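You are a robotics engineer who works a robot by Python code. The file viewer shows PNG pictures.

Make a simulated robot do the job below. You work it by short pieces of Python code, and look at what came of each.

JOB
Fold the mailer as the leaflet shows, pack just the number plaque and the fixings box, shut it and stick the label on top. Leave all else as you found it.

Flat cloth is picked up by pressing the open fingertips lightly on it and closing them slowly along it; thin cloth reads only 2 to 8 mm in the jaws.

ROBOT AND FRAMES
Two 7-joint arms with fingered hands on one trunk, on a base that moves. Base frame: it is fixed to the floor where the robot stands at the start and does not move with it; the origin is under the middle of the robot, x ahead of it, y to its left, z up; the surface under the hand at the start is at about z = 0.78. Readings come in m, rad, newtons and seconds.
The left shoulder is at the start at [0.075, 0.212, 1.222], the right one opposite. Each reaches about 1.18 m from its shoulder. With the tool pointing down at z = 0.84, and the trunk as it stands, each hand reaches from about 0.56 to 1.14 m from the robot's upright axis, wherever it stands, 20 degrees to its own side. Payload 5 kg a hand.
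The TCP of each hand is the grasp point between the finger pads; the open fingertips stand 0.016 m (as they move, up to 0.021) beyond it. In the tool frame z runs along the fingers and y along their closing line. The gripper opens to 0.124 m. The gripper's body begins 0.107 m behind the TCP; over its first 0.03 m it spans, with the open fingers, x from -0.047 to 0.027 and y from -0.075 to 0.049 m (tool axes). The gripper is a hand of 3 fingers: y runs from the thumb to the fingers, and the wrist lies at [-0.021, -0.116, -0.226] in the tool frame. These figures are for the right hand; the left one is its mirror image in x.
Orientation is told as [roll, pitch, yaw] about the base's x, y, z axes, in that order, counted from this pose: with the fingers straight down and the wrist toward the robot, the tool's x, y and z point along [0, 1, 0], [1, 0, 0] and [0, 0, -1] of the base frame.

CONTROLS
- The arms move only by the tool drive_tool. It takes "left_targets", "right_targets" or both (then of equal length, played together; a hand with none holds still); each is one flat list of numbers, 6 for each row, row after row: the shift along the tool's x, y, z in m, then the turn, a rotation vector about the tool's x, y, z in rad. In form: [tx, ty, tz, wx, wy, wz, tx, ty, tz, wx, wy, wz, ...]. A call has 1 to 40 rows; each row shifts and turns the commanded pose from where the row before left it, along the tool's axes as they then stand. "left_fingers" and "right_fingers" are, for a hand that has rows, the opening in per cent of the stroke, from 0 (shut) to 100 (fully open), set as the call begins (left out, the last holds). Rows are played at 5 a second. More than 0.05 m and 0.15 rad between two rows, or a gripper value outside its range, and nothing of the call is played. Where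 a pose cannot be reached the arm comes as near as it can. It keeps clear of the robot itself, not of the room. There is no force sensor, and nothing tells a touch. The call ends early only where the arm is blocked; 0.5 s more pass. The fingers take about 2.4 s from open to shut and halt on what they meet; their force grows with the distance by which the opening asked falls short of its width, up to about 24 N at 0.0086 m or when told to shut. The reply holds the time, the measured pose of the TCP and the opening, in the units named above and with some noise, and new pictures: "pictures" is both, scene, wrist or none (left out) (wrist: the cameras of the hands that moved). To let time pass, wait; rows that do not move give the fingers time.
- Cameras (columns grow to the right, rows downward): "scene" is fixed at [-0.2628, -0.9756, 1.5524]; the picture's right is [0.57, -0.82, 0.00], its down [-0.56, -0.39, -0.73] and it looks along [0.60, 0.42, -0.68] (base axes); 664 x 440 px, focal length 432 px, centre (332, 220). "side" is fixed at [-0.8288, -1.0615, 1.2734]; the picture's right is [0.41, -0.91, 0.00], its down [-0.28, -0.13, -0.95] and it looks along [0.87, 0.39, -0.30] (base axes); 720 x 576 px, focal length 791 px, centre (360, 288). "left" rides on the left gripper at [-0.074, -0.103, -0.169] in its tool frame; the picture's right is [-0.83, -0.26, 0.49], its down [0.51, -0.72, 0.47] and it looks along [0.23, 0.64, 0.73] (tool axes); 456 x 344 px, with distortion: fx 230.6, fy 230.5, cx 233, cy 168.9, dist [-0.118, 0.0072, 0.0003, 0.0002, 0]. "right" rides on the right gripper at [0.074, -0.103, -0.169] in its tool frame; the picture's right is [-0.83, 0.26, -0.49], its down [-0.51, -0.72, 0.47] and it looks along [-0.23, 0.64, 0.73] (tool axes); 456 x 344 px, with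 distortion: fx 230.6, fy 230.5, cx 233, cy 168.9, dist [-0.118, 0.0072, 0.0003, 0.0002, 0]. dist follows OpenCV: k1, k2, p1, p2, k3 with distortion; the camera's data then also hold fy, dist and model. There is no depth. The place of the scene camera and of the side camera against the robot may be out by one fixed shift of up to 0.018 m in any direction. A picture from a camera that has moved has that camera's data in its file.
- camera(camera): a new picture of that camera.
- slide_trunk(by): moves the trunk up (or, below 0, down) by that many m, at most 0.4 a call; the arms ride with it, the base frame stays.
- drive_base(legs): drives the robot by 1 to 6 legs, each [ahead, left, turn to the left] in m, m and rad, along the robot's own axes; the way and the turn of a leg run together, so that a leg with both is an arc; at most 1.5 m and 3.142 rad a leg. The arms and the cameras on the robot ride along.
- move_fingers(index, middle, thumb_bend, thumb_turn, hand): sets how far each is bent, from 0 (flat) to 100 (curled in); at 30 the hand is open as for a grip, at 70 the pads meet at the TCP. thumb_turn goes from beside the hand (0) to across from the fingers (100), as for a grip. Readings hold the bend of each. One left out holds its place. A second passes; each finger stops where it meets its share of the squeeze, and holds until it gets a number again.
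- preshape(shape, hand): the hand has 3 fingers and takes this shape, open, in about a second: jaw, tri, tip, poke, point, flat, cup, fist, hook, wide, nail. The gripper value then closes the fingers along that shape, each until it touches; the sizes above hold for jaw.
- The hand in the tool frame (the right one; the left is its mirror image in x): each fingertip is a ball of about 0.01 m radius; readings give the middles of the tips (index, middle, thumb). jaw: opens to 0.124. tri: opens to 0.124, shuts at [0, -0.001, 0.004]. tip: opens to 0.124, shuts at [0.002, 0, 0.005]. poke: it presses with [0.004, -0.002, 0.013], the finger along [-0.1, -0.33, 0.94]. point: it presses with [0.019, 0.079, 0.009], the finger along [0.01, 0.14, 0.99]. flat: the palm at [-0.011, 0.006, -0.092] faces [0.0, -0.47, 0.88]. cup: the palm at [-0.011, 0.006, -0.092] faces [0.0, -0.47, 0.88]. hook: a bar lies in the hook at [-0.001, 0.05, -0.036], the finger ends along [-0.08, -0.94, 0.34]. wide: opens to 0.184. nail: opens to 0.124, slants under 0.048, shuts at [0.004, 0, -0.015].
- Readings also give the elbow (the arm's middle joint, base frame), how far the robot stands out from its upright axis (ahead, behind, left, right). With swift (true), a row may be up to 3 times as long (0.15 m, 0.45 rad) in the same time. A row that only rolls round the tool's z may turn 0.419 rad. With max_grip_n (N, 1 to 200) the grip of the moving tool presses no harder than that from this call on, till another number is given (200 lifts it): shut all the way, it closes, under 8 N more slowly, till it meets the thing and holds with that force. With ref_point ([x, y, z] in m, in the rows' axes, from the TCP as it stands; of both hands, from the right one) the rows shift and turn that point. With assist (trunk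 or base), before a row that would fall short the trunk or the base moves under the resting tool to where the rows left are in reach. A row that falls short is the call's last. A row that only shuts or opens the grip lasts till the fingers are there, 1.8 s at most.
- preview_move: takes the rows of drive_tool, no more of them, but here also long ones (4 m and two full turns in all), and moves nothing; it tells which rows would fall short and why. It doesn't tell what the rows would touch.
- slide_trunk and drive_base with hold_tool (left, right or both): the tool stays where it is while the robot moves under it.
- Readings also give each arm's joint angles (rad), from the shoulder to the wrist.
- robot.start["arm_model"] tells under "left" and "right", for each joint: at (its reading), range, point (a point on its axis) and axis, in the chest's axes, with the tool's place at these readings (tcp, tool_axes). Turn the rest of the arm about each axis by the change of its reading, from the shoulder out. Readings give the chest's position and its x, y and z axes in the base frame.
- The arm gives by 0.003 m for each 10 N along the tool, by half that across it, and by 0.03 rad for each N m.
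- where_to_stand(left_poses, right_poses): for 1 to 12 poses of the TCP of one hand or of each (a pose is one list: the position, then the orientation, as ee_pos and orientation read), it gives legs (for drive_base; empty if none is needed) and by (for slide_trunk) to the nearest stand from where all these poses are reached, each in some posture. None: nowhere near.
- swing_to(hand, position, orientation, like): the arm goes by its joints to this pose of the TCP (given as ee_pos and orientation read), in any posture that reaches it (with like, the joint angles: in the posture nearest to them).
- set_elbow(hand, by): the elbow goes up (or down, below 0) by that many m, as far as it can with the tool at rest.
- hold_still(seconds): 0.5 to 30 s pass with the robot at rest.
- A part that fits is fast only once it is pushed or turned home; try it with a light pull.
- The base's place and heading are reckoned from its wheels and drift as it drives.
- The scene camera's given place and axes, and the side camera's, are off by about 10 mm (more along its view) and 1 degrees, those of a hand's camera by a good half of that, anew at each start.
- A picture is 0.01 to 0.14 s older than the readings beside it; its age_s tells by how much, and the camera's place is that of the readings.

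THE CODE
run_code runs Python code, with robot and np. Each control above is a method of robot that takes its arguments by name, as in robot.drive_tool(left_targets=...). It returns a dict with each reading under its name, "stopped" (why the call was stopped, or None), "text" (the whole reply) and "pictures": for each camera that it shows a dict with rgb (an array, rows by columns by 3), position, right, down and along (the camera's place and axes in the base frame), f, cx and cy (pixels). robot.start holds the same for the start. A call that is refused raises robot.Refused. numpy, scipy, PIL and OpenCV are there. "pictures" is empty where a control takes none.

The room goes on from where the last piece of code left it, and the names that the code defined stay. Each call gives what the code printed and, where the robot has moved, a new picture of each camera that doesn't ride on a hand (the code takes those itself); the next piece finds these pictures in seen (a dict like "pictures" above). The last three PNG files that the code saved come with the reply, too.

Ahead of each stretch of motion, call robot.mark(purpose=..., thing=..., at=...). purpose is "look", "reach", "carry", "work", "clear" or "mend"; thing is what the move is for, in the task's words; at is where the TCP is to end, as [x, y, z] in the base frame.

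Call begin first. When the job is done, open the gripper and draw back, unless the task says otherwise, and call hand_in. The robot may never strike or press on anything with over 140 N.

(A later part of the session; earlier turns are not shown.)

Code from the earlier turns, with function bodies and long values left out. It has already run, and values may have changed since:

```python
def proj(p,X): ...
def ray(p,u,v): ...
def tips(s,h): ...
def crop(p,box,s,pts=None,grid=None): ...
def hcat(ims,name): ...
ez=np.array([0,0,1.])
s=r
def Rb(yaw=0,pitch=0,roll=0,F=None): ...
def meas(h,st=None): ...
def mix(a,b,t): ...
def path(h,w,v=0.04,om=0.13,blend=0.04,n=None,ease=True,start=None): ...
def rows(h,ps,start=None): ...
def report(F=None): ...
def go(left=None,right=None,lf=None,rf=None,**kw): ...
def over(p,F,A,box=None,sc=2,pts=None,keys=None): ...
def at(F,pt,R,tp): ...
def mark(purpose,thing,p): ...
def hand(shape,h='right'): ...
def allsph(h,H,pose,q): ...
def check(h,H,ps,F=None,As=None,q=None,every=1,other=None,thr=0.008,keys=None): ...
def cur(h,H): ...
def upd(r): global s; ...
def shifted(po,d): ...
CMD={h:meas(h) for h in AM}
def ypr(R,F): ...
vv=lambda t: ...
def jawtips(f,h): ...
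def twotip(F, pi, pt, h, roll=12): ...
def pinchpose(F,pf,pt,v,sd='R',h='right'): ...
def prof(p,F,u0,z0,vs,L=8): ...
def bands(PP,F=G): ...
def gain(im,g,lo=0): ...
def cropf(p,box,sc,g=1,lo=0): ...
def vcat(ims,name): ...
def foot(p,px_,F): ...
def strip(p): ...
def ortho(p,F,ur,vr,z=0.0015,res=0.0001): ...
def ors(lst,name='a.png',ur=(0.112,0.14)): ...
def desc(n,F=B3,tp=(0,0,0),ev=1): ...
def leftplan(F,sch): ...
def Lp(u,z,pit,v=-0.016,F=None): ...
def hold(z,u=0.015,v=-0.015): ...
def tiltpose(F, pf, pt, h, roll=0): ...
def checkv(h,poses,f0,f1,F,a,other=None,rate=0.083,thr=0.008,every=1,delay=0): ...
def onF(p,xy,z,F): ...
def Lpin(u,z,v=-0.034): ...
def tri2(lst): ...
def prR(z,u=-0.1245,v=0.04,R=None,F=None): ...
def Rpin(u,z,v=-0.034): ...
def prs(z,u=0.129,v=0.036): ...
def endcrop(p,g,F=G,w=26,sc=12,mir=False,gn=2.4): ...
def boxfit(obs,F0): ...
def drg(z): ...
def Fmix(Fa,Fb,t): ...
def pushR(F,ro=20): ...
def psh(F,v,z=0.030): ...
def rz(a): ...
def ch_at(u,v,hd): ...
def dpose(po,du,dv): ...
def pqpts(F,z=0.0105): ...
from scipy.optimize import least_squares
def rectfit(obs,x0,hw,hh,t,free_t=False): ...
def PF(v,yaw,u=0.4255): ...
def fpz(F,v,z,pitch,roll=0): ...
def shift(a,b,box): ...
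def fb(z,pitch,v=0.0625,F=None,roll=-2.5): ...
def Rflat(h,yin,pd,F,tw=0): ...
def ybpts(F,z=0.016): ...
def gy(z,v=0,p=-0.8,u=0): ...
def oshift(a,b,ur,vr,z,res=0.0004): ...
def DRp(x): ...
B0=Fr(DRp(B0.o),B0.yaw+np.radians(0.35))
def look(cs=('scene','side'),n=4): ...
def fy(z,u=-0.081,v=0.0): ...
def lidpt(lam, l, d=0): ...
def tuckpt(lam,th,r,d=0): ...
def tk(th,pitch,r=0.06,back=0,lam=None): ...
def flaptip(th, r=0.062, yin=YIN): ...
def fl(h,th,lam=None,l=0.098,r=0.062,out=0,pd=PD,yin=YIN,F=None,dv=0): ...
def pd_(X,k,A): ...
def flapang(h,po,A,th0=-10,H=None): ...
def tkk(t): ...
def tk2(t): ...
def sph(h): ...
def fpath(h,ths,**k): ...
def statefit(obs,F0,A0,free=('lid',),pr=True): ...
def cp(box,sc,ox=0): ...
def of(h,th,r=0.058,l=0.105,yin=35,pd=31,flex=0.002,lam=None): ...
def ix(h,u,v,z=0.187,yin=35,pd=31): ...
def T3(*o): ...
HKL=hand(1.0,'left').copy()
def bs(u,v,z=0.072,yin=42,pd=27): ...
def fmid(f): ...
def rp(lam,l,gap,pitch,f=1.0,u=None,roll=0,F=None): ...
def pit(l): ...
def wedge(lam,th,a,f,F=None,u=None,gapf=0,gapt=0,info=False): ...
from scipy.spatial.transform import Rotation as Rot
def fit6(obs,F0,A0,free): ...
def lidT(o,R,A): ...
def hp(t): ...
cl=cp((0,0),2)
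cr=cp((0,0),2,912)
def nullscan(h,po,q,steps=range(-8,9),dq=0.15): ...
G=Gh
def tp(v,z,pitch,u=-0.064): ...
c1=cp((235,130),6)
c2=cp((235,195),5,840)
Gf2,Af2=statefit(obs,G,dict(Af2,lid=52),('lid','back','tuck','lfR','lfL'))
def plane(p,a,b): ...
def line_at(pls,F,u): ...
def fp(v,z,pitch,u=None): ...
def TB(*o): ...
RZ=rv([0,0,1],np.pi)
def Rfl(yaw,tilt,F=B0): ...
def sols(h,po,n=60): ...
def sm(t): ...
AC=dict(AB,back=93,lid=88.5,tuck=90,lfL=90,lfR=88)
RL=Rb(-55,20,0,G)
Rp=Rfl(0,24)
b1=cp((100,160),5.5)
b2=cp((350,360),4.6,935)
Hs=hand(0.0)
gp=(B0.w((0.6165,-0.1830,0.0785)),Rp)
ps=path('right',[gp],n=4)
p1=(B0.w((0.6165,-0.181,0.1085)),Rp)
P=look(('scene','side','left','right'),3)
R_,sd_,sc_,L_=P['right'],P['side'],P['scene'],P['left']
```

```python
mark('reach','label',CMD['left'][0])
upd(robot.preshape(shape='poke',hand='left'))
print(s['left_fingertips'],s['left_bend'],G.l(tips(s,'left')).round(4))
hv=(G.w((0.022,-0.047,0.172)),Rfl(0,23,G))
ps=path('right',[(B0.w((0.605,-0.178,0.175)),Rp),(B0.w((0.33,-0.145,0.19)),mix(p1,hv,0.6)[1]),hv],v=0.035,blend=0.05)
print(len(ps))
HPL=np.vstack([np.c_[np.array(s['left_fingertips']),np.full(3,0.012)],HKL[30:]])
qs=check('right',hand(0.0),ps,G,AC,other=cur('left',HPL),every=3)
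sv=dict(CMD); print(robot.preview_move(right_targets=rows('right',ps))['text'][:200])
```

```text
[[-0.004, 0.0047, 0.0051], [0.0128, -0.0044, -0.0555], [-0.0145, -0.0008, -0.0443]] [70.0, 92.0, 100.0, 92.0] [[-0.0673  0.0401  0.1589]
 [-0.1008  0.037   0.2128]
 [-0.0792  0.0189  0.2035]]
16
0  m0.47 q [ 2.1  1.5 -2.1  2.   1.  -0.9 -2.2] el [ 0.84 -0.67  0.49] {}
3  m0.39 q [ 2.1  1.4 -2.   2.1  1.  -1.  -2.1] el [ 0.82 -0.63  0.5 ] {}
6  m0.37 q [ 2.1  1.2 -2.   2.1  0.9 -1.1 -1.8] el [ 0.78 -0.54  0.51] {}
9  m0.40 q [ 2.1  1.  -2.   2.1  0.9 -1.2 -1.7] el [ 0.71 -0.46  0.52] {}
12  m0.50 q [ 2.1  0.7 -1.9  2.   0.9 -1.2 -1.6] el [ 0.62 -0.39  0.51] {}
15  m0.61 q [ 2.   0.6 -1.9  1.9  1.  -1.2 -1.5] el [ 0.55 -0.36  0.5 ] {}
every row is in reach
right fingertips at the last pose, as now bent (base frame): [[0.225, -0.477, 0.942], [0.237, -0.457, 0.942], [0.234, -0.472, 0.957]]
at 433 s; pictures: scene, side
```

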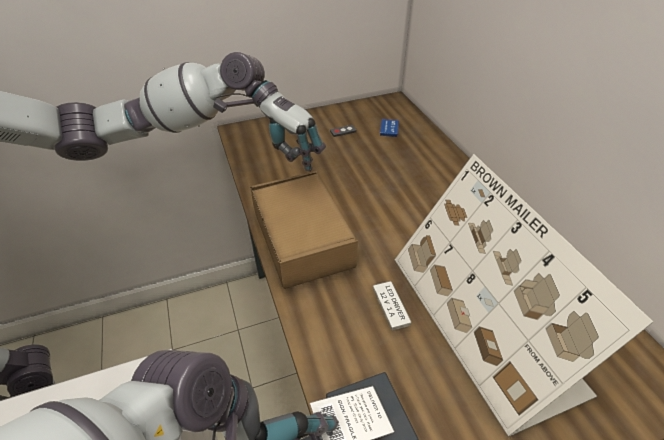

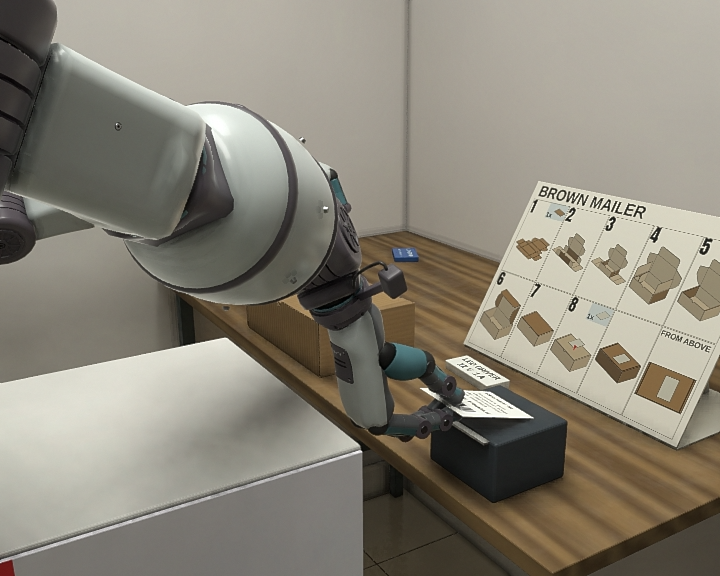

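```python
mark('carry','label',hv[0])
go(right=ps)
report(G)
P=look(('scene','side','left','right'),4)
R_,sd_,sc_,L_=P['right'],P['side'],P['scene'],P['left']
tg=G.w(np.array([[0.019+a*0.038,b*0.058,0.088] for a,b in [(-1,-1),(1,-1),(1,1),(-1,1)]]))
hcat([crop(sc_,(235,130,375,295),6,tg),crop(sd_,(235,195,425,385),5,tg)],'a.png')
hcat([over(L_,G,AC,None,2,tg,keys=['lid','soL','soR','front']),over(R_,G,AC,None,2,tg,keys=['lid','soL','soR','front'])],'b.png')
```

```text
left tcp [-0.0735  0.0409  0.1619] err [ 1.5  0.9 -3.1] rot [-0.003  0.001  0.005] w 0.0001 elbow [-0.22 -0.53  0.2 ] q [1.208, 0.326, -0.527, 1.382, 1.192, -1.117, -0.62]
   tips [[-0.0688, 0.039, 0.1588], [-0.1, 0.0391, 0.2126], [-0.0854, 0.0219, 0.2082]] [71.0, 93.0, 100.0, 100.0]
right tcp [ 0.021  -0.0449  0.1714] err [-1.   2.1 -0.6] rot [-0.001 -0.003 -0.004] w 0.0002 elbow [ 0.55 -0.36  0.51] q [2.032, 0.559, -1.92, 1.895, 0.953, -1.234, -1.517]
   tips [[0.0292, -0.0434, 0.1632], [0.0059, -0.0435, 0.1623], [0.0224, -0.0385, 0.1774]] [70.0, 70.0, 70.0, 100.0]
at 437 s; pictures: scene, side, a.png, b.png
```

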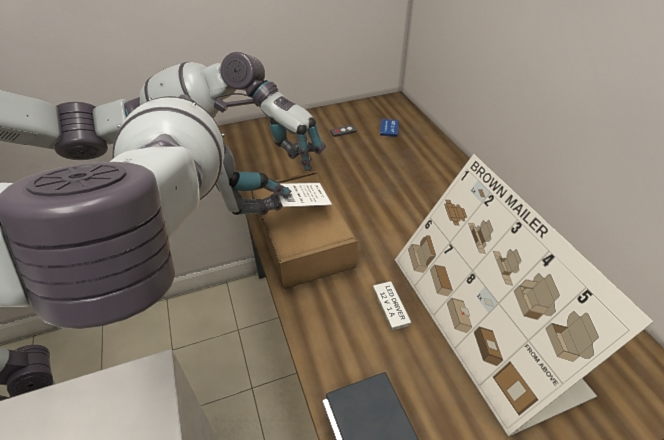

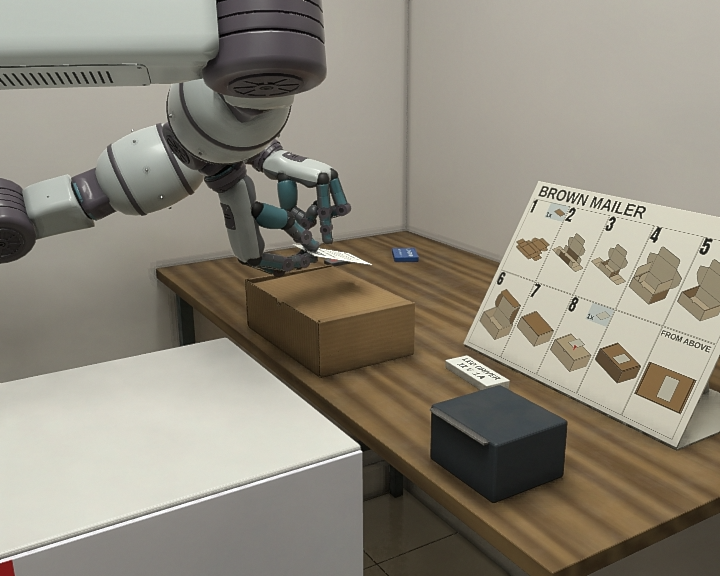

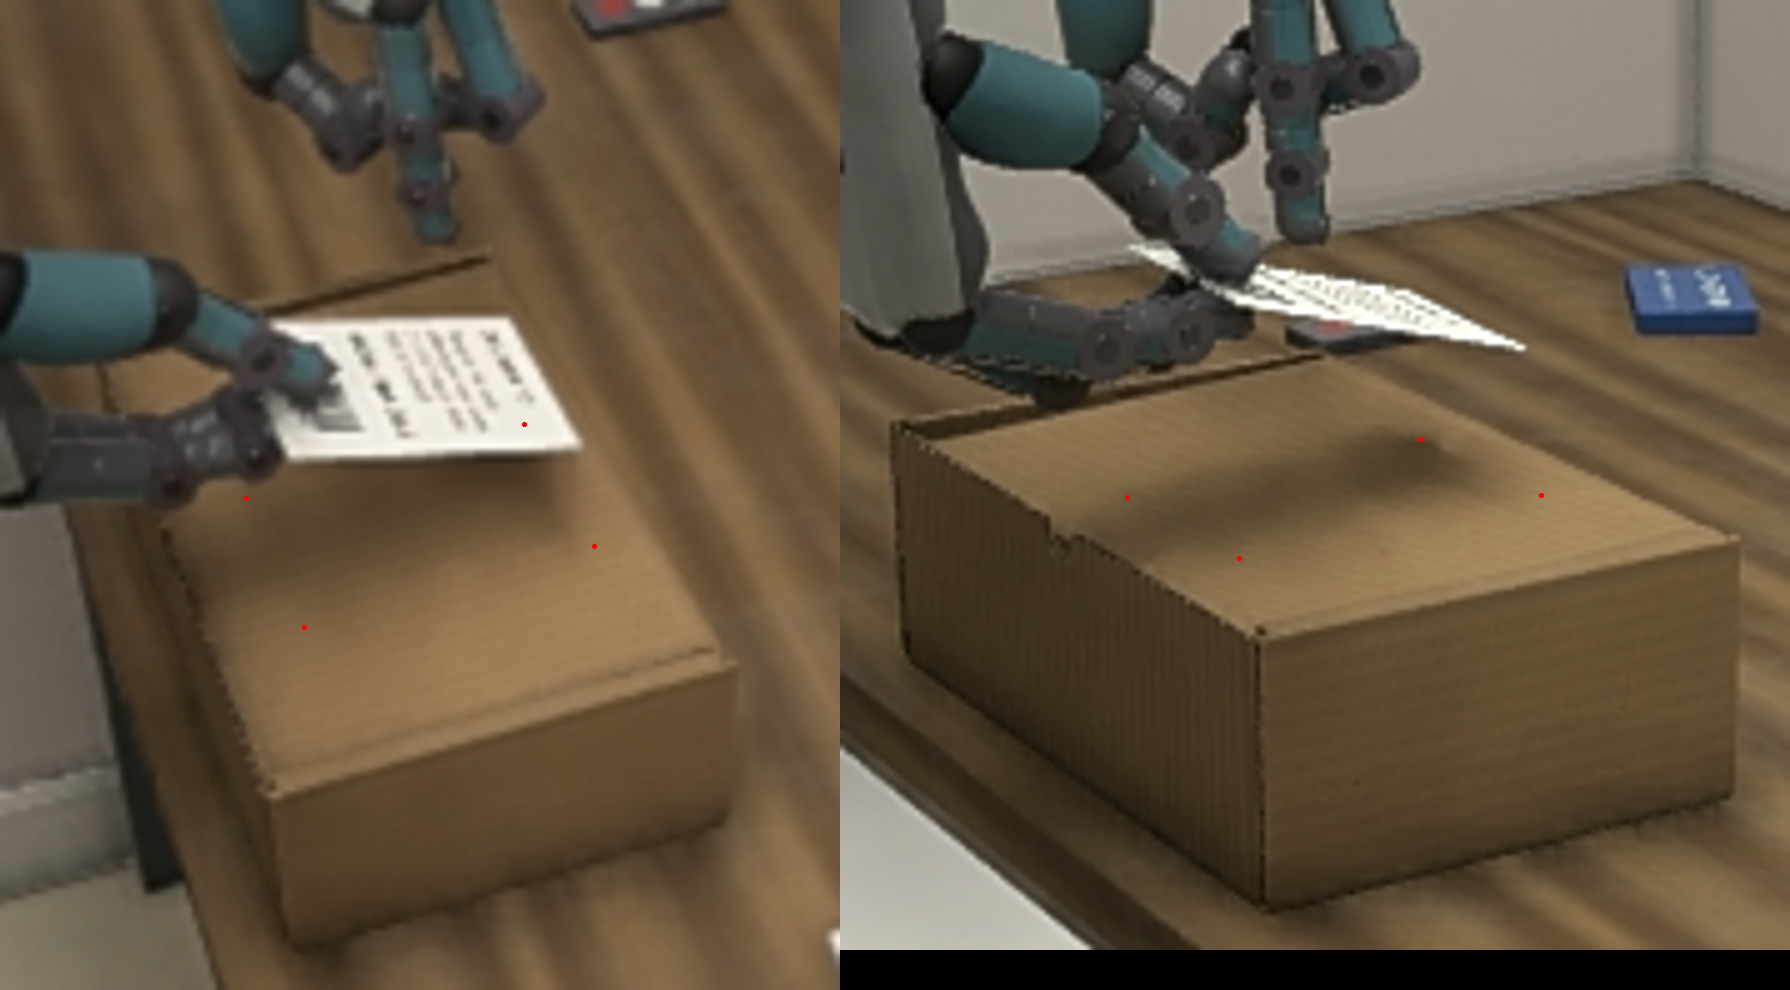

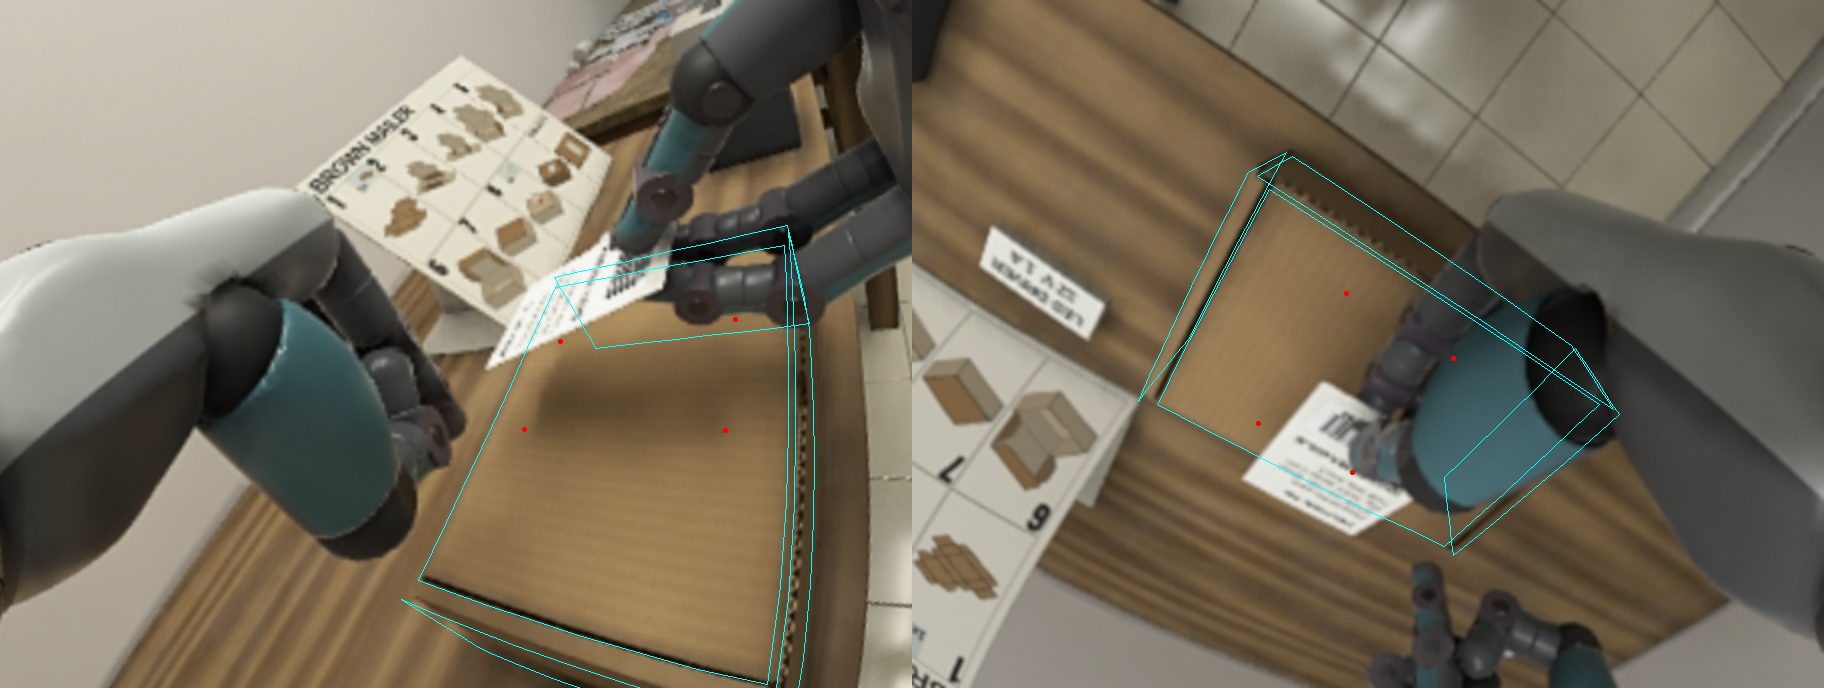

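```python
LW,LL=0.038,0.058
CN={'FL':(-LW,-LL),'FR':(LW,-LL),'BR':(LW,LL),'BL':(-LW,LL)}
def labfit(obs,F,x0=(0.019,0,0.15,0,-23,0),fix=False):
    def pts(x): 
        R=Rot.from_euler('ZXY',x[3:6],degrees=True).as_matrix()
        return {k:np.array(x[:3])+R@np.array([*c,0]) for k,c in CN.items()}
    def f(x):
        p_=pts(x); return np.concatenate([proj(p,F.w(p_[k]))-np.array(q) for p,k,q in obs])
    r_=least_squares(f,x0,x_scale=[0.01]*3+[1]*3)
    print(r_.x.round(4),r_.fun.round(1).reshape(-1,2).tolist()); o=pts(r_.x); print({k:v.round(4).tolist() for k,v in o.items()}); return r_.x,o
oh=[(L_,'BL',cl(484,370)),(L_,'FL',cl(664,290)),(R_,'FR',cr(1322,380)),(R_,'BR',cr(1242,478)),(R_,'BL',cr(1353,536))]
of=[(sc_,'BL',c1(512,317)),(sc_,'BR',c1(582,447)),(sc_,'FR',c1(286,462)),(sd_,'FL',c2(1128,245)),(sd_,'BR',c2(1527,348)),(sd_,'BL',c2(1400,288))]
xh,ph=labfit(oh,G); xf,pf=labfit(of,Gf2)
hcat([cropf(L_,(200,80,440,344),3.5,1.3),cropf(R_,(90,60,380,300),3.5,1.3)],'b.png')
```

```text
[ 1.86000e-02 -7.00000e-04  1.58500e-01  1.06180e+00 -1.69545e+01
  2.49780e+00] [[-0.9, 1.6], [0.4, -0.9], [0.7, -0.3], [-0.6, 0.4], [-1.1, -0.5]]
{'FL': [-0.0183, -0.0563, 0.177], 'FR': [0.0576, -0.0559, 0.1738], 'BR': [0.0556, 0.055, 0.14], 'BL': [-0.0204, 0.0546, 0.1431]}
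[ 2.21000e-02  8.00000e-04  1.58100e-01  2.52940e+00 -1.63719e+01
  3.43670e+00] [[-0.5, 0.1], [0.3, -0.2], [0.6, 0.1], [-1.4, -0.3], [0.2, 0.3], [0.9, 0.0]]
{'FL': [-0.0134, -0.0559, 0.1767], 'FR': [0.0625, -0.0538, 0.1723], 'BR': [0.0575, 0.0574, 0.1396], 'BL': [-0.0183, 0.0553, 0.144]}
at 437 s; pictures: b.png
```

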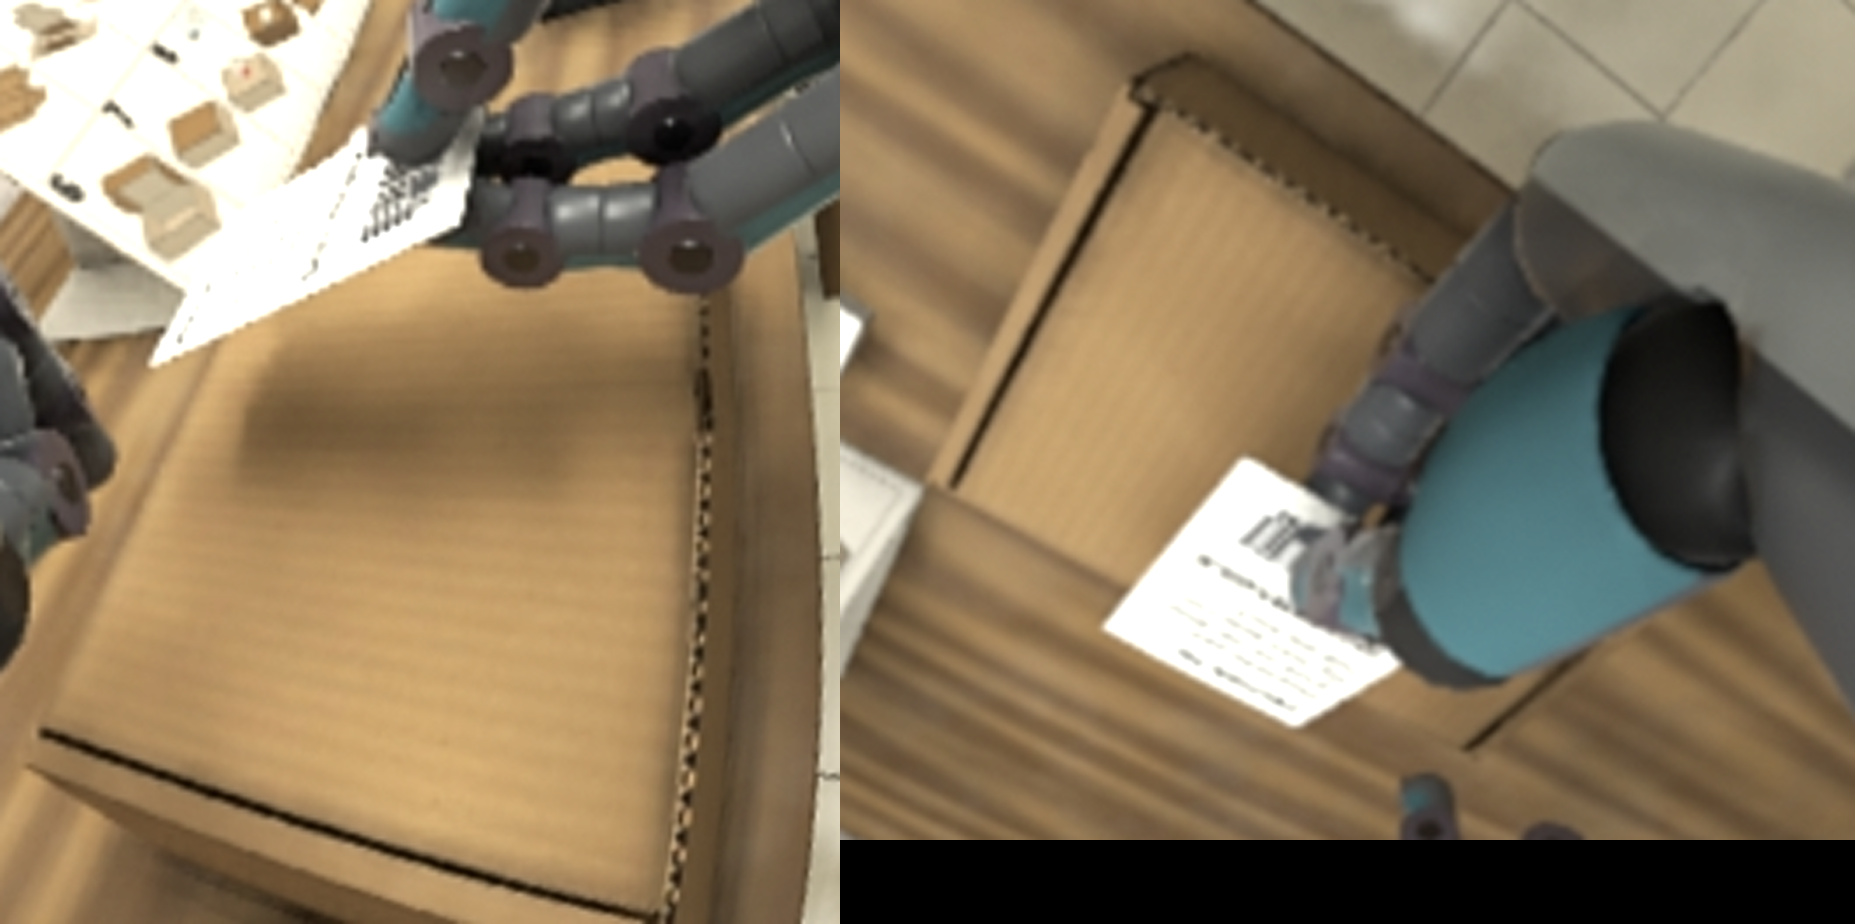

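```python
c3=cp((200,80),3.5)
print('mPIP',T3((L_,c3(688,252)),(sd_,c2(1062,380))).round(4))
print('iPIP',T3((L_,c3(672,122)),(sd_,c2(1103,350)),(sc_,c1(172,478))).round(4))
print('iDIP',T3((L_,c3(535,150)),(sd_,c2(1187,333)),(sc_,c1(255,448))).round(4))
# on known u planes
def onu(p,xy,u):
    d=np.array(ray(p,*xy)); d=d[1] if d.ndim==2 else d; c=G.l(np.array(p['position'])); d=d@G.M
    return (c+d*(u-c[0])/d[0]).round(4)
for n,xy in [('mPIP c',(688,257)),('mPIP low',(690,295)),('mDIP c',(520,257)),('mDIP low',(520,288))]: print(n,onu(L_,c3(*xy),-0.004))
po=meas('right'); print(G.l(po[0]+hand(0.0)[[3,6,9,13,16,19],:3]@po[1].T).round(4))
# lid height from its edges
print('lid corner BL',onu(L_,c3(45,742),-0.123),'FL',onu(L_,c3(652,905),-0.123))
```

```text
mPIP [ 0.0043 -0.0935  0.141 ]
iPIP [ 0.0333 -0.0939  0.1575]
iDIP [ 0.0311 -0.0623  0.1586]
mPIP c [-0.004  -0.0945  0.1466]
mPIP low [-0.004  -0.0932  0.1353]
mDIP c [-0.004  -0.0601  0.1537]
mDIP low [-0.004  -0.0574  0.144 ]
[[ 0.0058 -0.0963  0.1476]
 [ 0.0055 -0.0624  0.1506]
 [ 0.005  -0.0442  0.1602]
 [ 0.0308 -0.0923  0.1623]
 [ 0.0299 -0.063   0.1596]
 [ 0.029  -0.0442  0.1603]]
lid corner BL [-0.123   0.0735  0.095 ] FL [-0.123  -0.0881  0.1074]
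at 437 s; pictures: none, as the robot has not moved
```

```python
xm=(xh+xf)/2; xm[3]=1.6
Rl=G.M@Rot.from_euler('ZXY',xm[3:6],degrees=True).as_matrix(); pl_=G.w(xm[:3])
po=meas('right'); Tl=(po[1].T@(pl_-po[0]),po[1].T@Rl)     # label in the tool frame
def labpose(far,tilt):
    R=G.M@Rot.from_euler('X',-tilt,degrees=True).as_matrix(); c=G.w(far)-R@np.array([0,LL,0])
    Rt=R@Tl[1].T; return (c-Rt@Tl[0],Rt)
put=labpose((0.019,0.0560,0.0910),22)
print(G.l(put[0]).round(4),ypr(put[1]@RZ,G))
kn=po[1].T@(G.w((0.004,-0.0945,0.1466))-po[0]); print('knuckle low',G.l(put[0]+put[1]@kn).round(4)-[0,0,0.0115])
psR=path('right',[shifted(put,ez*0.012),put],n=7,blend=0.005)
pk=np.array(s['left_fingertips'][0]); eL=G.l(meas('left')[0])-G.l(CMD['left'][0]); print(pk,eL)
def lp(u,v,z): return at(G,np.array([u,v,z])-[0.001,0.001,-0.002],RL,pk)
psL=[CMD['left']]+path('left',[lp(0.016,0.053,0.150),lp(0.019,0.050,0.1105)],n=8,blend=0.025)
HPL=np.vstack([np.c_[np.array(s['left_fingertips']),np.full(3,0.016)],[[-0.002,0.02,-0.03,0.012],[0.015,0.03,-0.055,0.014],[-0.03,-0.025,-0.05,0.014]],HKL[30:]])
qsL=check('left',HPL,psL,every=4)
psR2=psR+[psR[-1]]*(len(psL)-len(psR))
_=check('right',hand(0.0),psR2,G,AC,other=[allsph('left',HPL,p,q) for p,q in zip(psL,qsL)],every=2)
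```

```text
[ 0.0184 -0.0413  0.1299] [ 5.  61.5 -6.5]
knuckle low [ 0.002  -0.0929  0.0975]
[-0.0042  0.0015  0.0038] [ 0.00151682  0.00086606 -0.0031    ]
0  m0.73 q [ 1.2  0.3 -0.5  1.4  1.2 -1.1 -0.6] el [-0.22 -0.53  0.2 ] {}
4  m0.65 q [ 1.2  0.3 -0.6  1.4  1.1 -1.1 -0.6] el [-0.19 -0.51  0.2 ] {}
8  m0.61 q [ 1.2  0.2 -0.6  1.3  1.1 -1.  -0.6] el [-0.17 -0.52  0.18] {}
0  m0.62 q [ 2.   0.6 -1.9  1.9  1.  -1.2 -1.5] el [ 0.55 -0.36  0.51] {}
2  m0.64 q [ 2.   0.5 -1.9  1.8  1.  -1.2 -1.6] el [ 0.54 -0.35  0.5 ] {}
4  m0.64 q [ 2.   0.5 -1.9  1.8  1.1 -1.2 -1.6] el [ 0.53 -0.35  0.5 ] {}
6  m0.63 q [ 2.   0.5 -1.9  1.8  1.  -1.2 -1.6] el [ 0.53 -0.35  0.49] {'other': (23, 44, 23)}
8  m0.63 q [ 2.   0.5 -1.9  1.8  1.  -1.2 -1.6] el [ 0.53 -0.35  0.49] {'other': (20, 29, 5)}
at 437 s; pictures: none, as the robot has not moved
```

```python
RL=Rb(-63,20,0,G)
psL=[CMD['left']]+path('left',[lp(0.016,0.053,0.150),lp(0.019,0.050,0.1115)],n=8,blend=0.025)
mark('carry','label',put[0])
go(right=psR,left=psL)
report(G)
P=look(('scene','side','left','right'),4)
R_,sd_,sc_,L_=P['right'],P['side'],P['scene'],P['left']
hcat([crop(sc_,(235,130,375,295),6),crop(sd_,(235,195,425,385),5)],'a.png')
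hcat([cropf(L_,(100,60,440,344),2.7,1.1),cropf(R_,(60,60,380,344),2.7,1.1)],'b.png')
```

```text
left tcp [0.0152 0.0544 0.116 ] err [ 1.6  2.9 -0.6] rot [-0.001  0.003  0.003] w 0.0001 elbow [-0.16 -0.5   0.2 ] q [1.243, 0.187, -0.585, 1.196, 1.237, -1.094, -0.805]
   tips [[0.0196, 0.0519, 0.1129], [-0.0112, 0.0564, 0.1667], [0.0008, 0.0372, 0.1623]] [71.0, 93.0, 100.0, 100.0]
right tcp [ 0.0196 -0.0408  0.1292] err [ 1.2  0.5 -0.7] rot [ 0.003 -0.001  0.005] w 0.0002 elbow [ 0.53 -0.35  0.49] q [1.991, 0.51, -1.929, 1.798, 1.033, -1.241, -1.59]
   tips [[0.0282, -0.0401, 0.1213], [0.005, -0.0402, 0.1192], [0.0207, -0.034, 0.1347]] [70.0, 70.0, 70.0, 100.0]
at 439 s; pictures: scene, side, a.png, b.png
```

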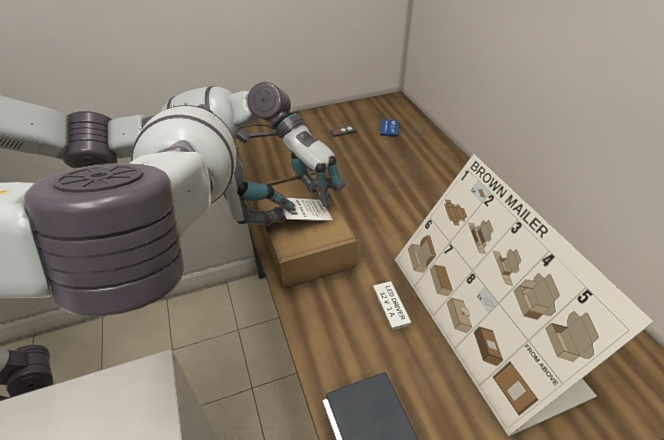

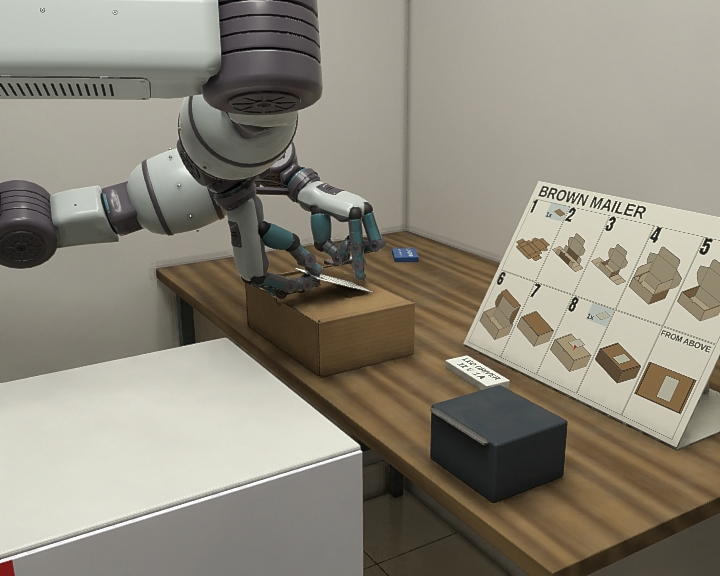

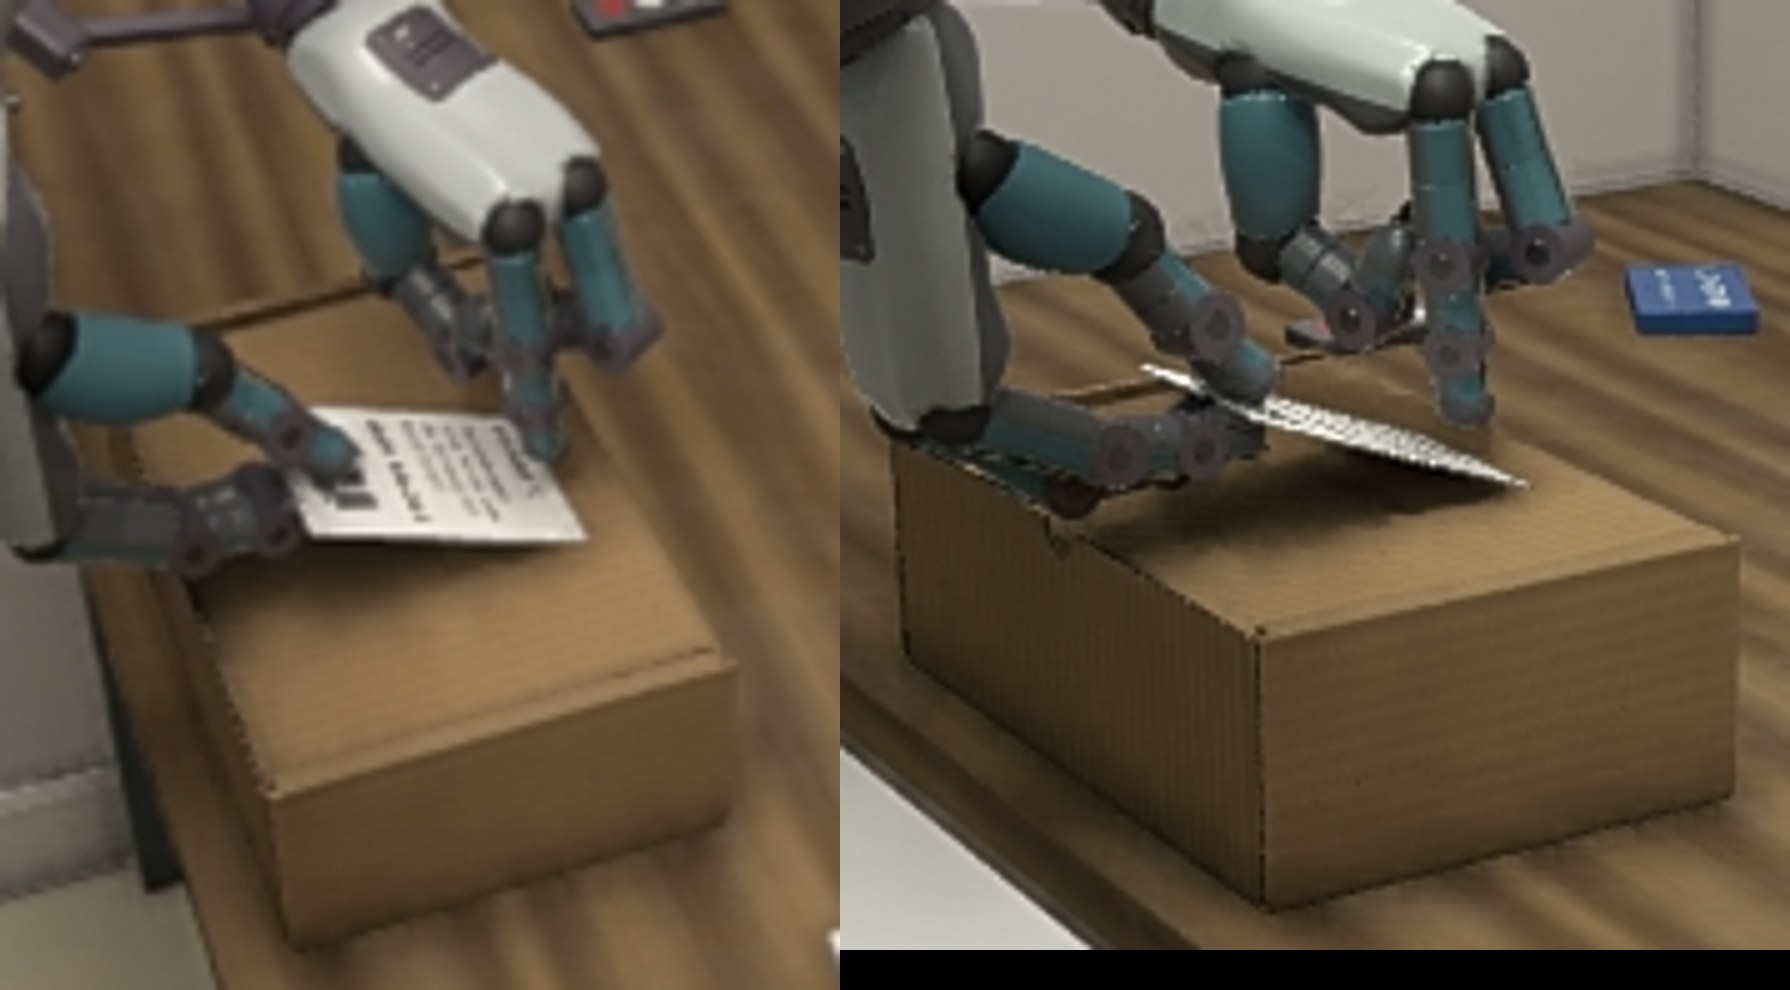

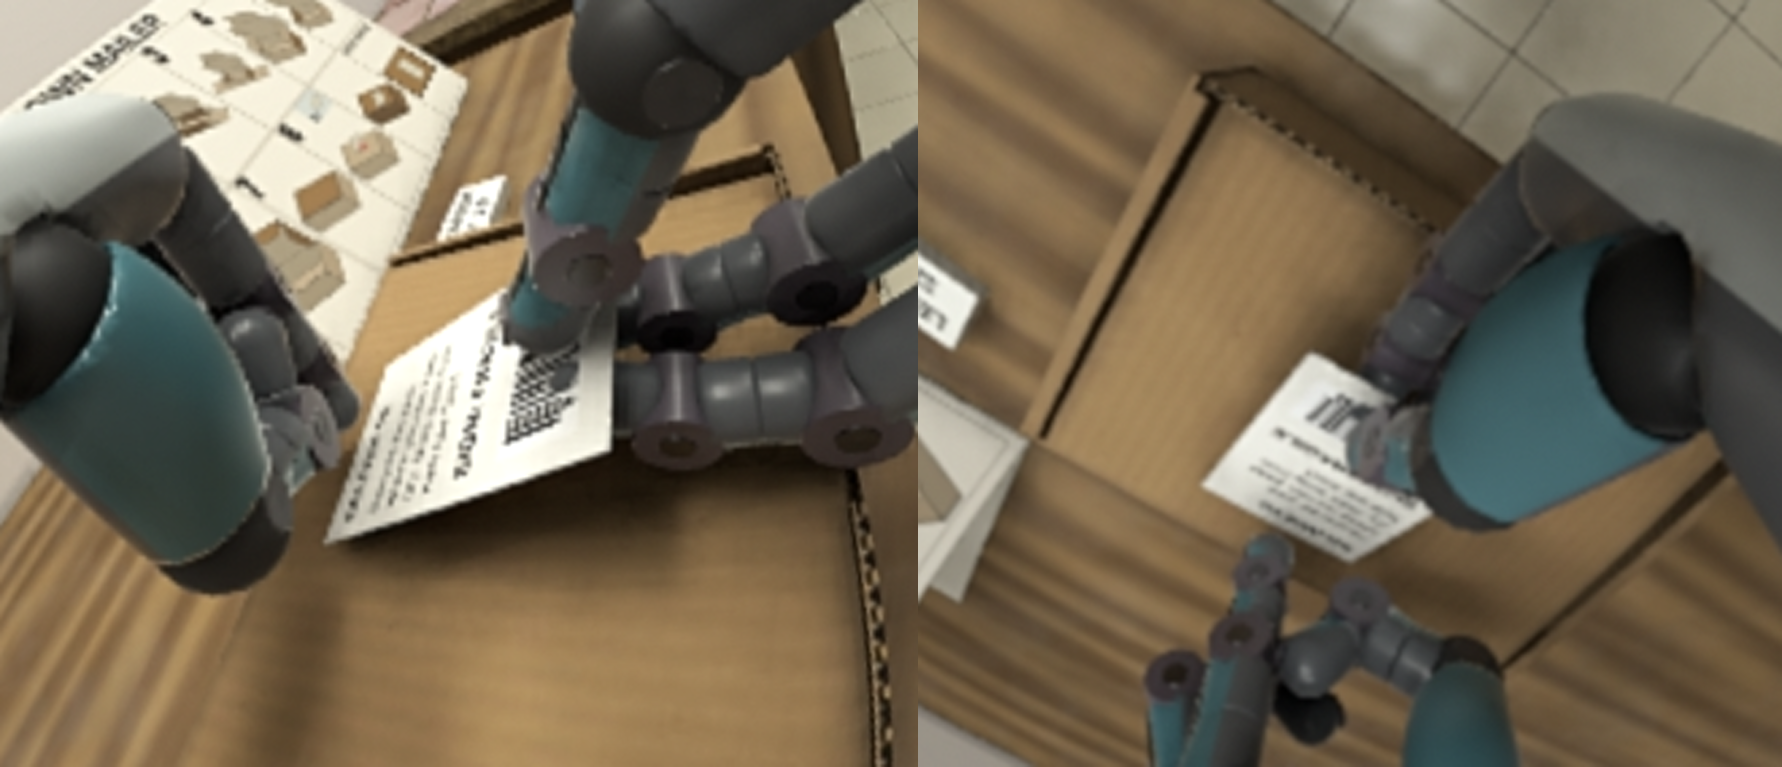

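```python
c4=cp((100,60),2.7); c5=cp((60,60),2.7,918)
oh=[(L_,'BL',c4(324,543)),(L_,'BR',c4(386,366)),(L_,'FL',c4(611,450)),(R_,'FR',c5(1309,351)),(R_,'BR',c5(1201,487)),(R_,'BL',c5(1354,562))]
of=[(sc_,'BR',c1(588,541)),(sc_,'FR',c1(308,537)),(sd_,'FL',c2(1140,365)),(sd_,'BR',c2(1531,486))]
xh,ph=labfit(oh,G); xf,pf=labfit(of,Gf2)
print('lid BR corner',T3((L_,c4(390,268)),(R_,c5(1042,440))).round(4),'box FR top',T3((L_,c4(772,143)),(R_,c5(1198,76))).round(4))
print('left tip by right cam / side',T3((R_,c5(1268,560)),(sd_,c2(1466,398))).round(4))
```

```text
[ 1.94000e-02  3.90000e-03  1.12600e-01 -5.93000e-01 -2.20777e+01
 -3.18200e-01] [[-0.2, 1.2], [0.6, 0.8], [0.9, -0.6], [0.7, 1.0], [-0.7, 0.0], [-2.5, 0.6]]
{'FL': [-0.0191, -0.0495, 0.1342], 'FR': [0.0569, -0.0501, 0.1346], 'BR': [0.058, 0.0574, 0.091], 'BL': [-0.018, 0.058, 0.0906]}
[ 2.07000e-02  4.60000e-03  1.12600e-01  4.42900e-01 -2.04542e+01
  1.29750e+00] [[0.2, -0.1], [-0.1, -0.0], [-0.6, -0.2], [0.5, 0.3]]
{'FL': [-0.0169, -0.0498, 0.1337], 'FR': [0.0591, -0.0498, 0.1321], 'BR': [0.0583, 0.0589, 0.0915], 'BL': [-0.0177, 0.0589, 0.0931]}
lid BR corner [0.1269 0.0785 0.0904] box FR top [ 0.1344 -0.0925  0.0903]
left tip by right cam / side [0.0211 0.0509 0.1158]
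at 439 s; pictures: none, as the robot has not moved
```

```python
pin=lp(0.019,0.047,0.1025)
mark('work','label',pin[0])
go(left=path('left',[pin],n=3))
report(G)
r0=CMD['right']
def rs(dv,dz): return shifted(r0,G.v*dv+ez*dz)
psR=[rs(0,0.003),rs(-0.002,0.007),rs(-0.009,0.008),rs(-0.020,0.008),rs(-0.034,0.010),rs(-0.046,0.014),rs(-0.052,0.018)]
psL=[pin]*4+[lp(0.019,0.047,0.100),lp(0.019,0.047,0.098),lp(0.019,0.047,0.0975)]
mark('clear','label',psR[-1][0])
go(right=psR,left=psL,rf=16)
report(G)
P=look(('scene','side','left','right'),4)
R_,sd_,sc_,L_=P['right'],P['side'],P['scene'],P['left']
hcat([crop(sc_,(235,130,375,295),6),crop(sd_,(235,195,425,385),5)],'a.png')
hcat([cropf(L_,(100,60,440,344),2.7,1.1),cropf(R_,(60,60,380,344),2.7,1.1)],'b.png')
```

```text
left tcp [0.0136 0.0515 0.1069] err [-0.   3.  -0.7] rot [0.    0.004 0.003] w 0.0001 elbow [-0.16 -0.5   0.2 ] q [1.23, 0.188, -0.585, 1.197, 1.236, -1.086, -0.815]
   tips [[0.018, 0.049, 0.1038], [-0.0128, 0.0534, 0.1577], [-0.0008, 0.0342, 0.1532]] [71.0, 93.0, 100.0, 100.0]
right tcp [ 0.0196 -0.0408  0.1292] err [ 1.2  0.5 -0.7] rot [ 0.003 -0.001  0.005] w 0.0002 elbow [ 0.53 -0.35  0.49] q [1.991, 0.51, -1.929, 1.798, 1.033, -1.241, -1.59]
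   tips [[0.0282, -0.0401, 0.1213], [0.0043, -0.0404, 0.1199], [0.0207, -0.034, 0.1347]] [71.0, 71.0, 70.0, 100.0]
left tcp [0.0146 0.0515 0.1021] err [ 1.   2.9 -0.5] rot [-0.     0.     0.002] w 0.0001 elbow [-0.16 -0.5   0.19] q [1.23, 0.188, -0.585, 1.203, 1.234, -1.086, -0.813]
   tips [[0.019, 0.049, 0.099], [-0.012, 0.0534, 0.1528], [0.0, 0.0342, 0.1484]] [71.0, 93.0, 100.0, 100.0]
right tcp [ 0.0176 -0.0931  0.1471] err [-0.7  0.2 -0.8] rot [ 0.003 -0.001  0.005] w 0.0189 elbow [ 0.54 -0.35  0.5 ] q [2.032, 0.534, -1.932, 1.95, 1.026, -1.307, -1.487]
   tips [[0.0281, -0.0977, 0.1282], [0.0024, -0.0976, 0.1275], [0.0167, -0.0809, 0.1643]] [64.0, 64.0, 63.0, 100.0]
at 442 s; pictures: scene, side, a.png, b.png
```

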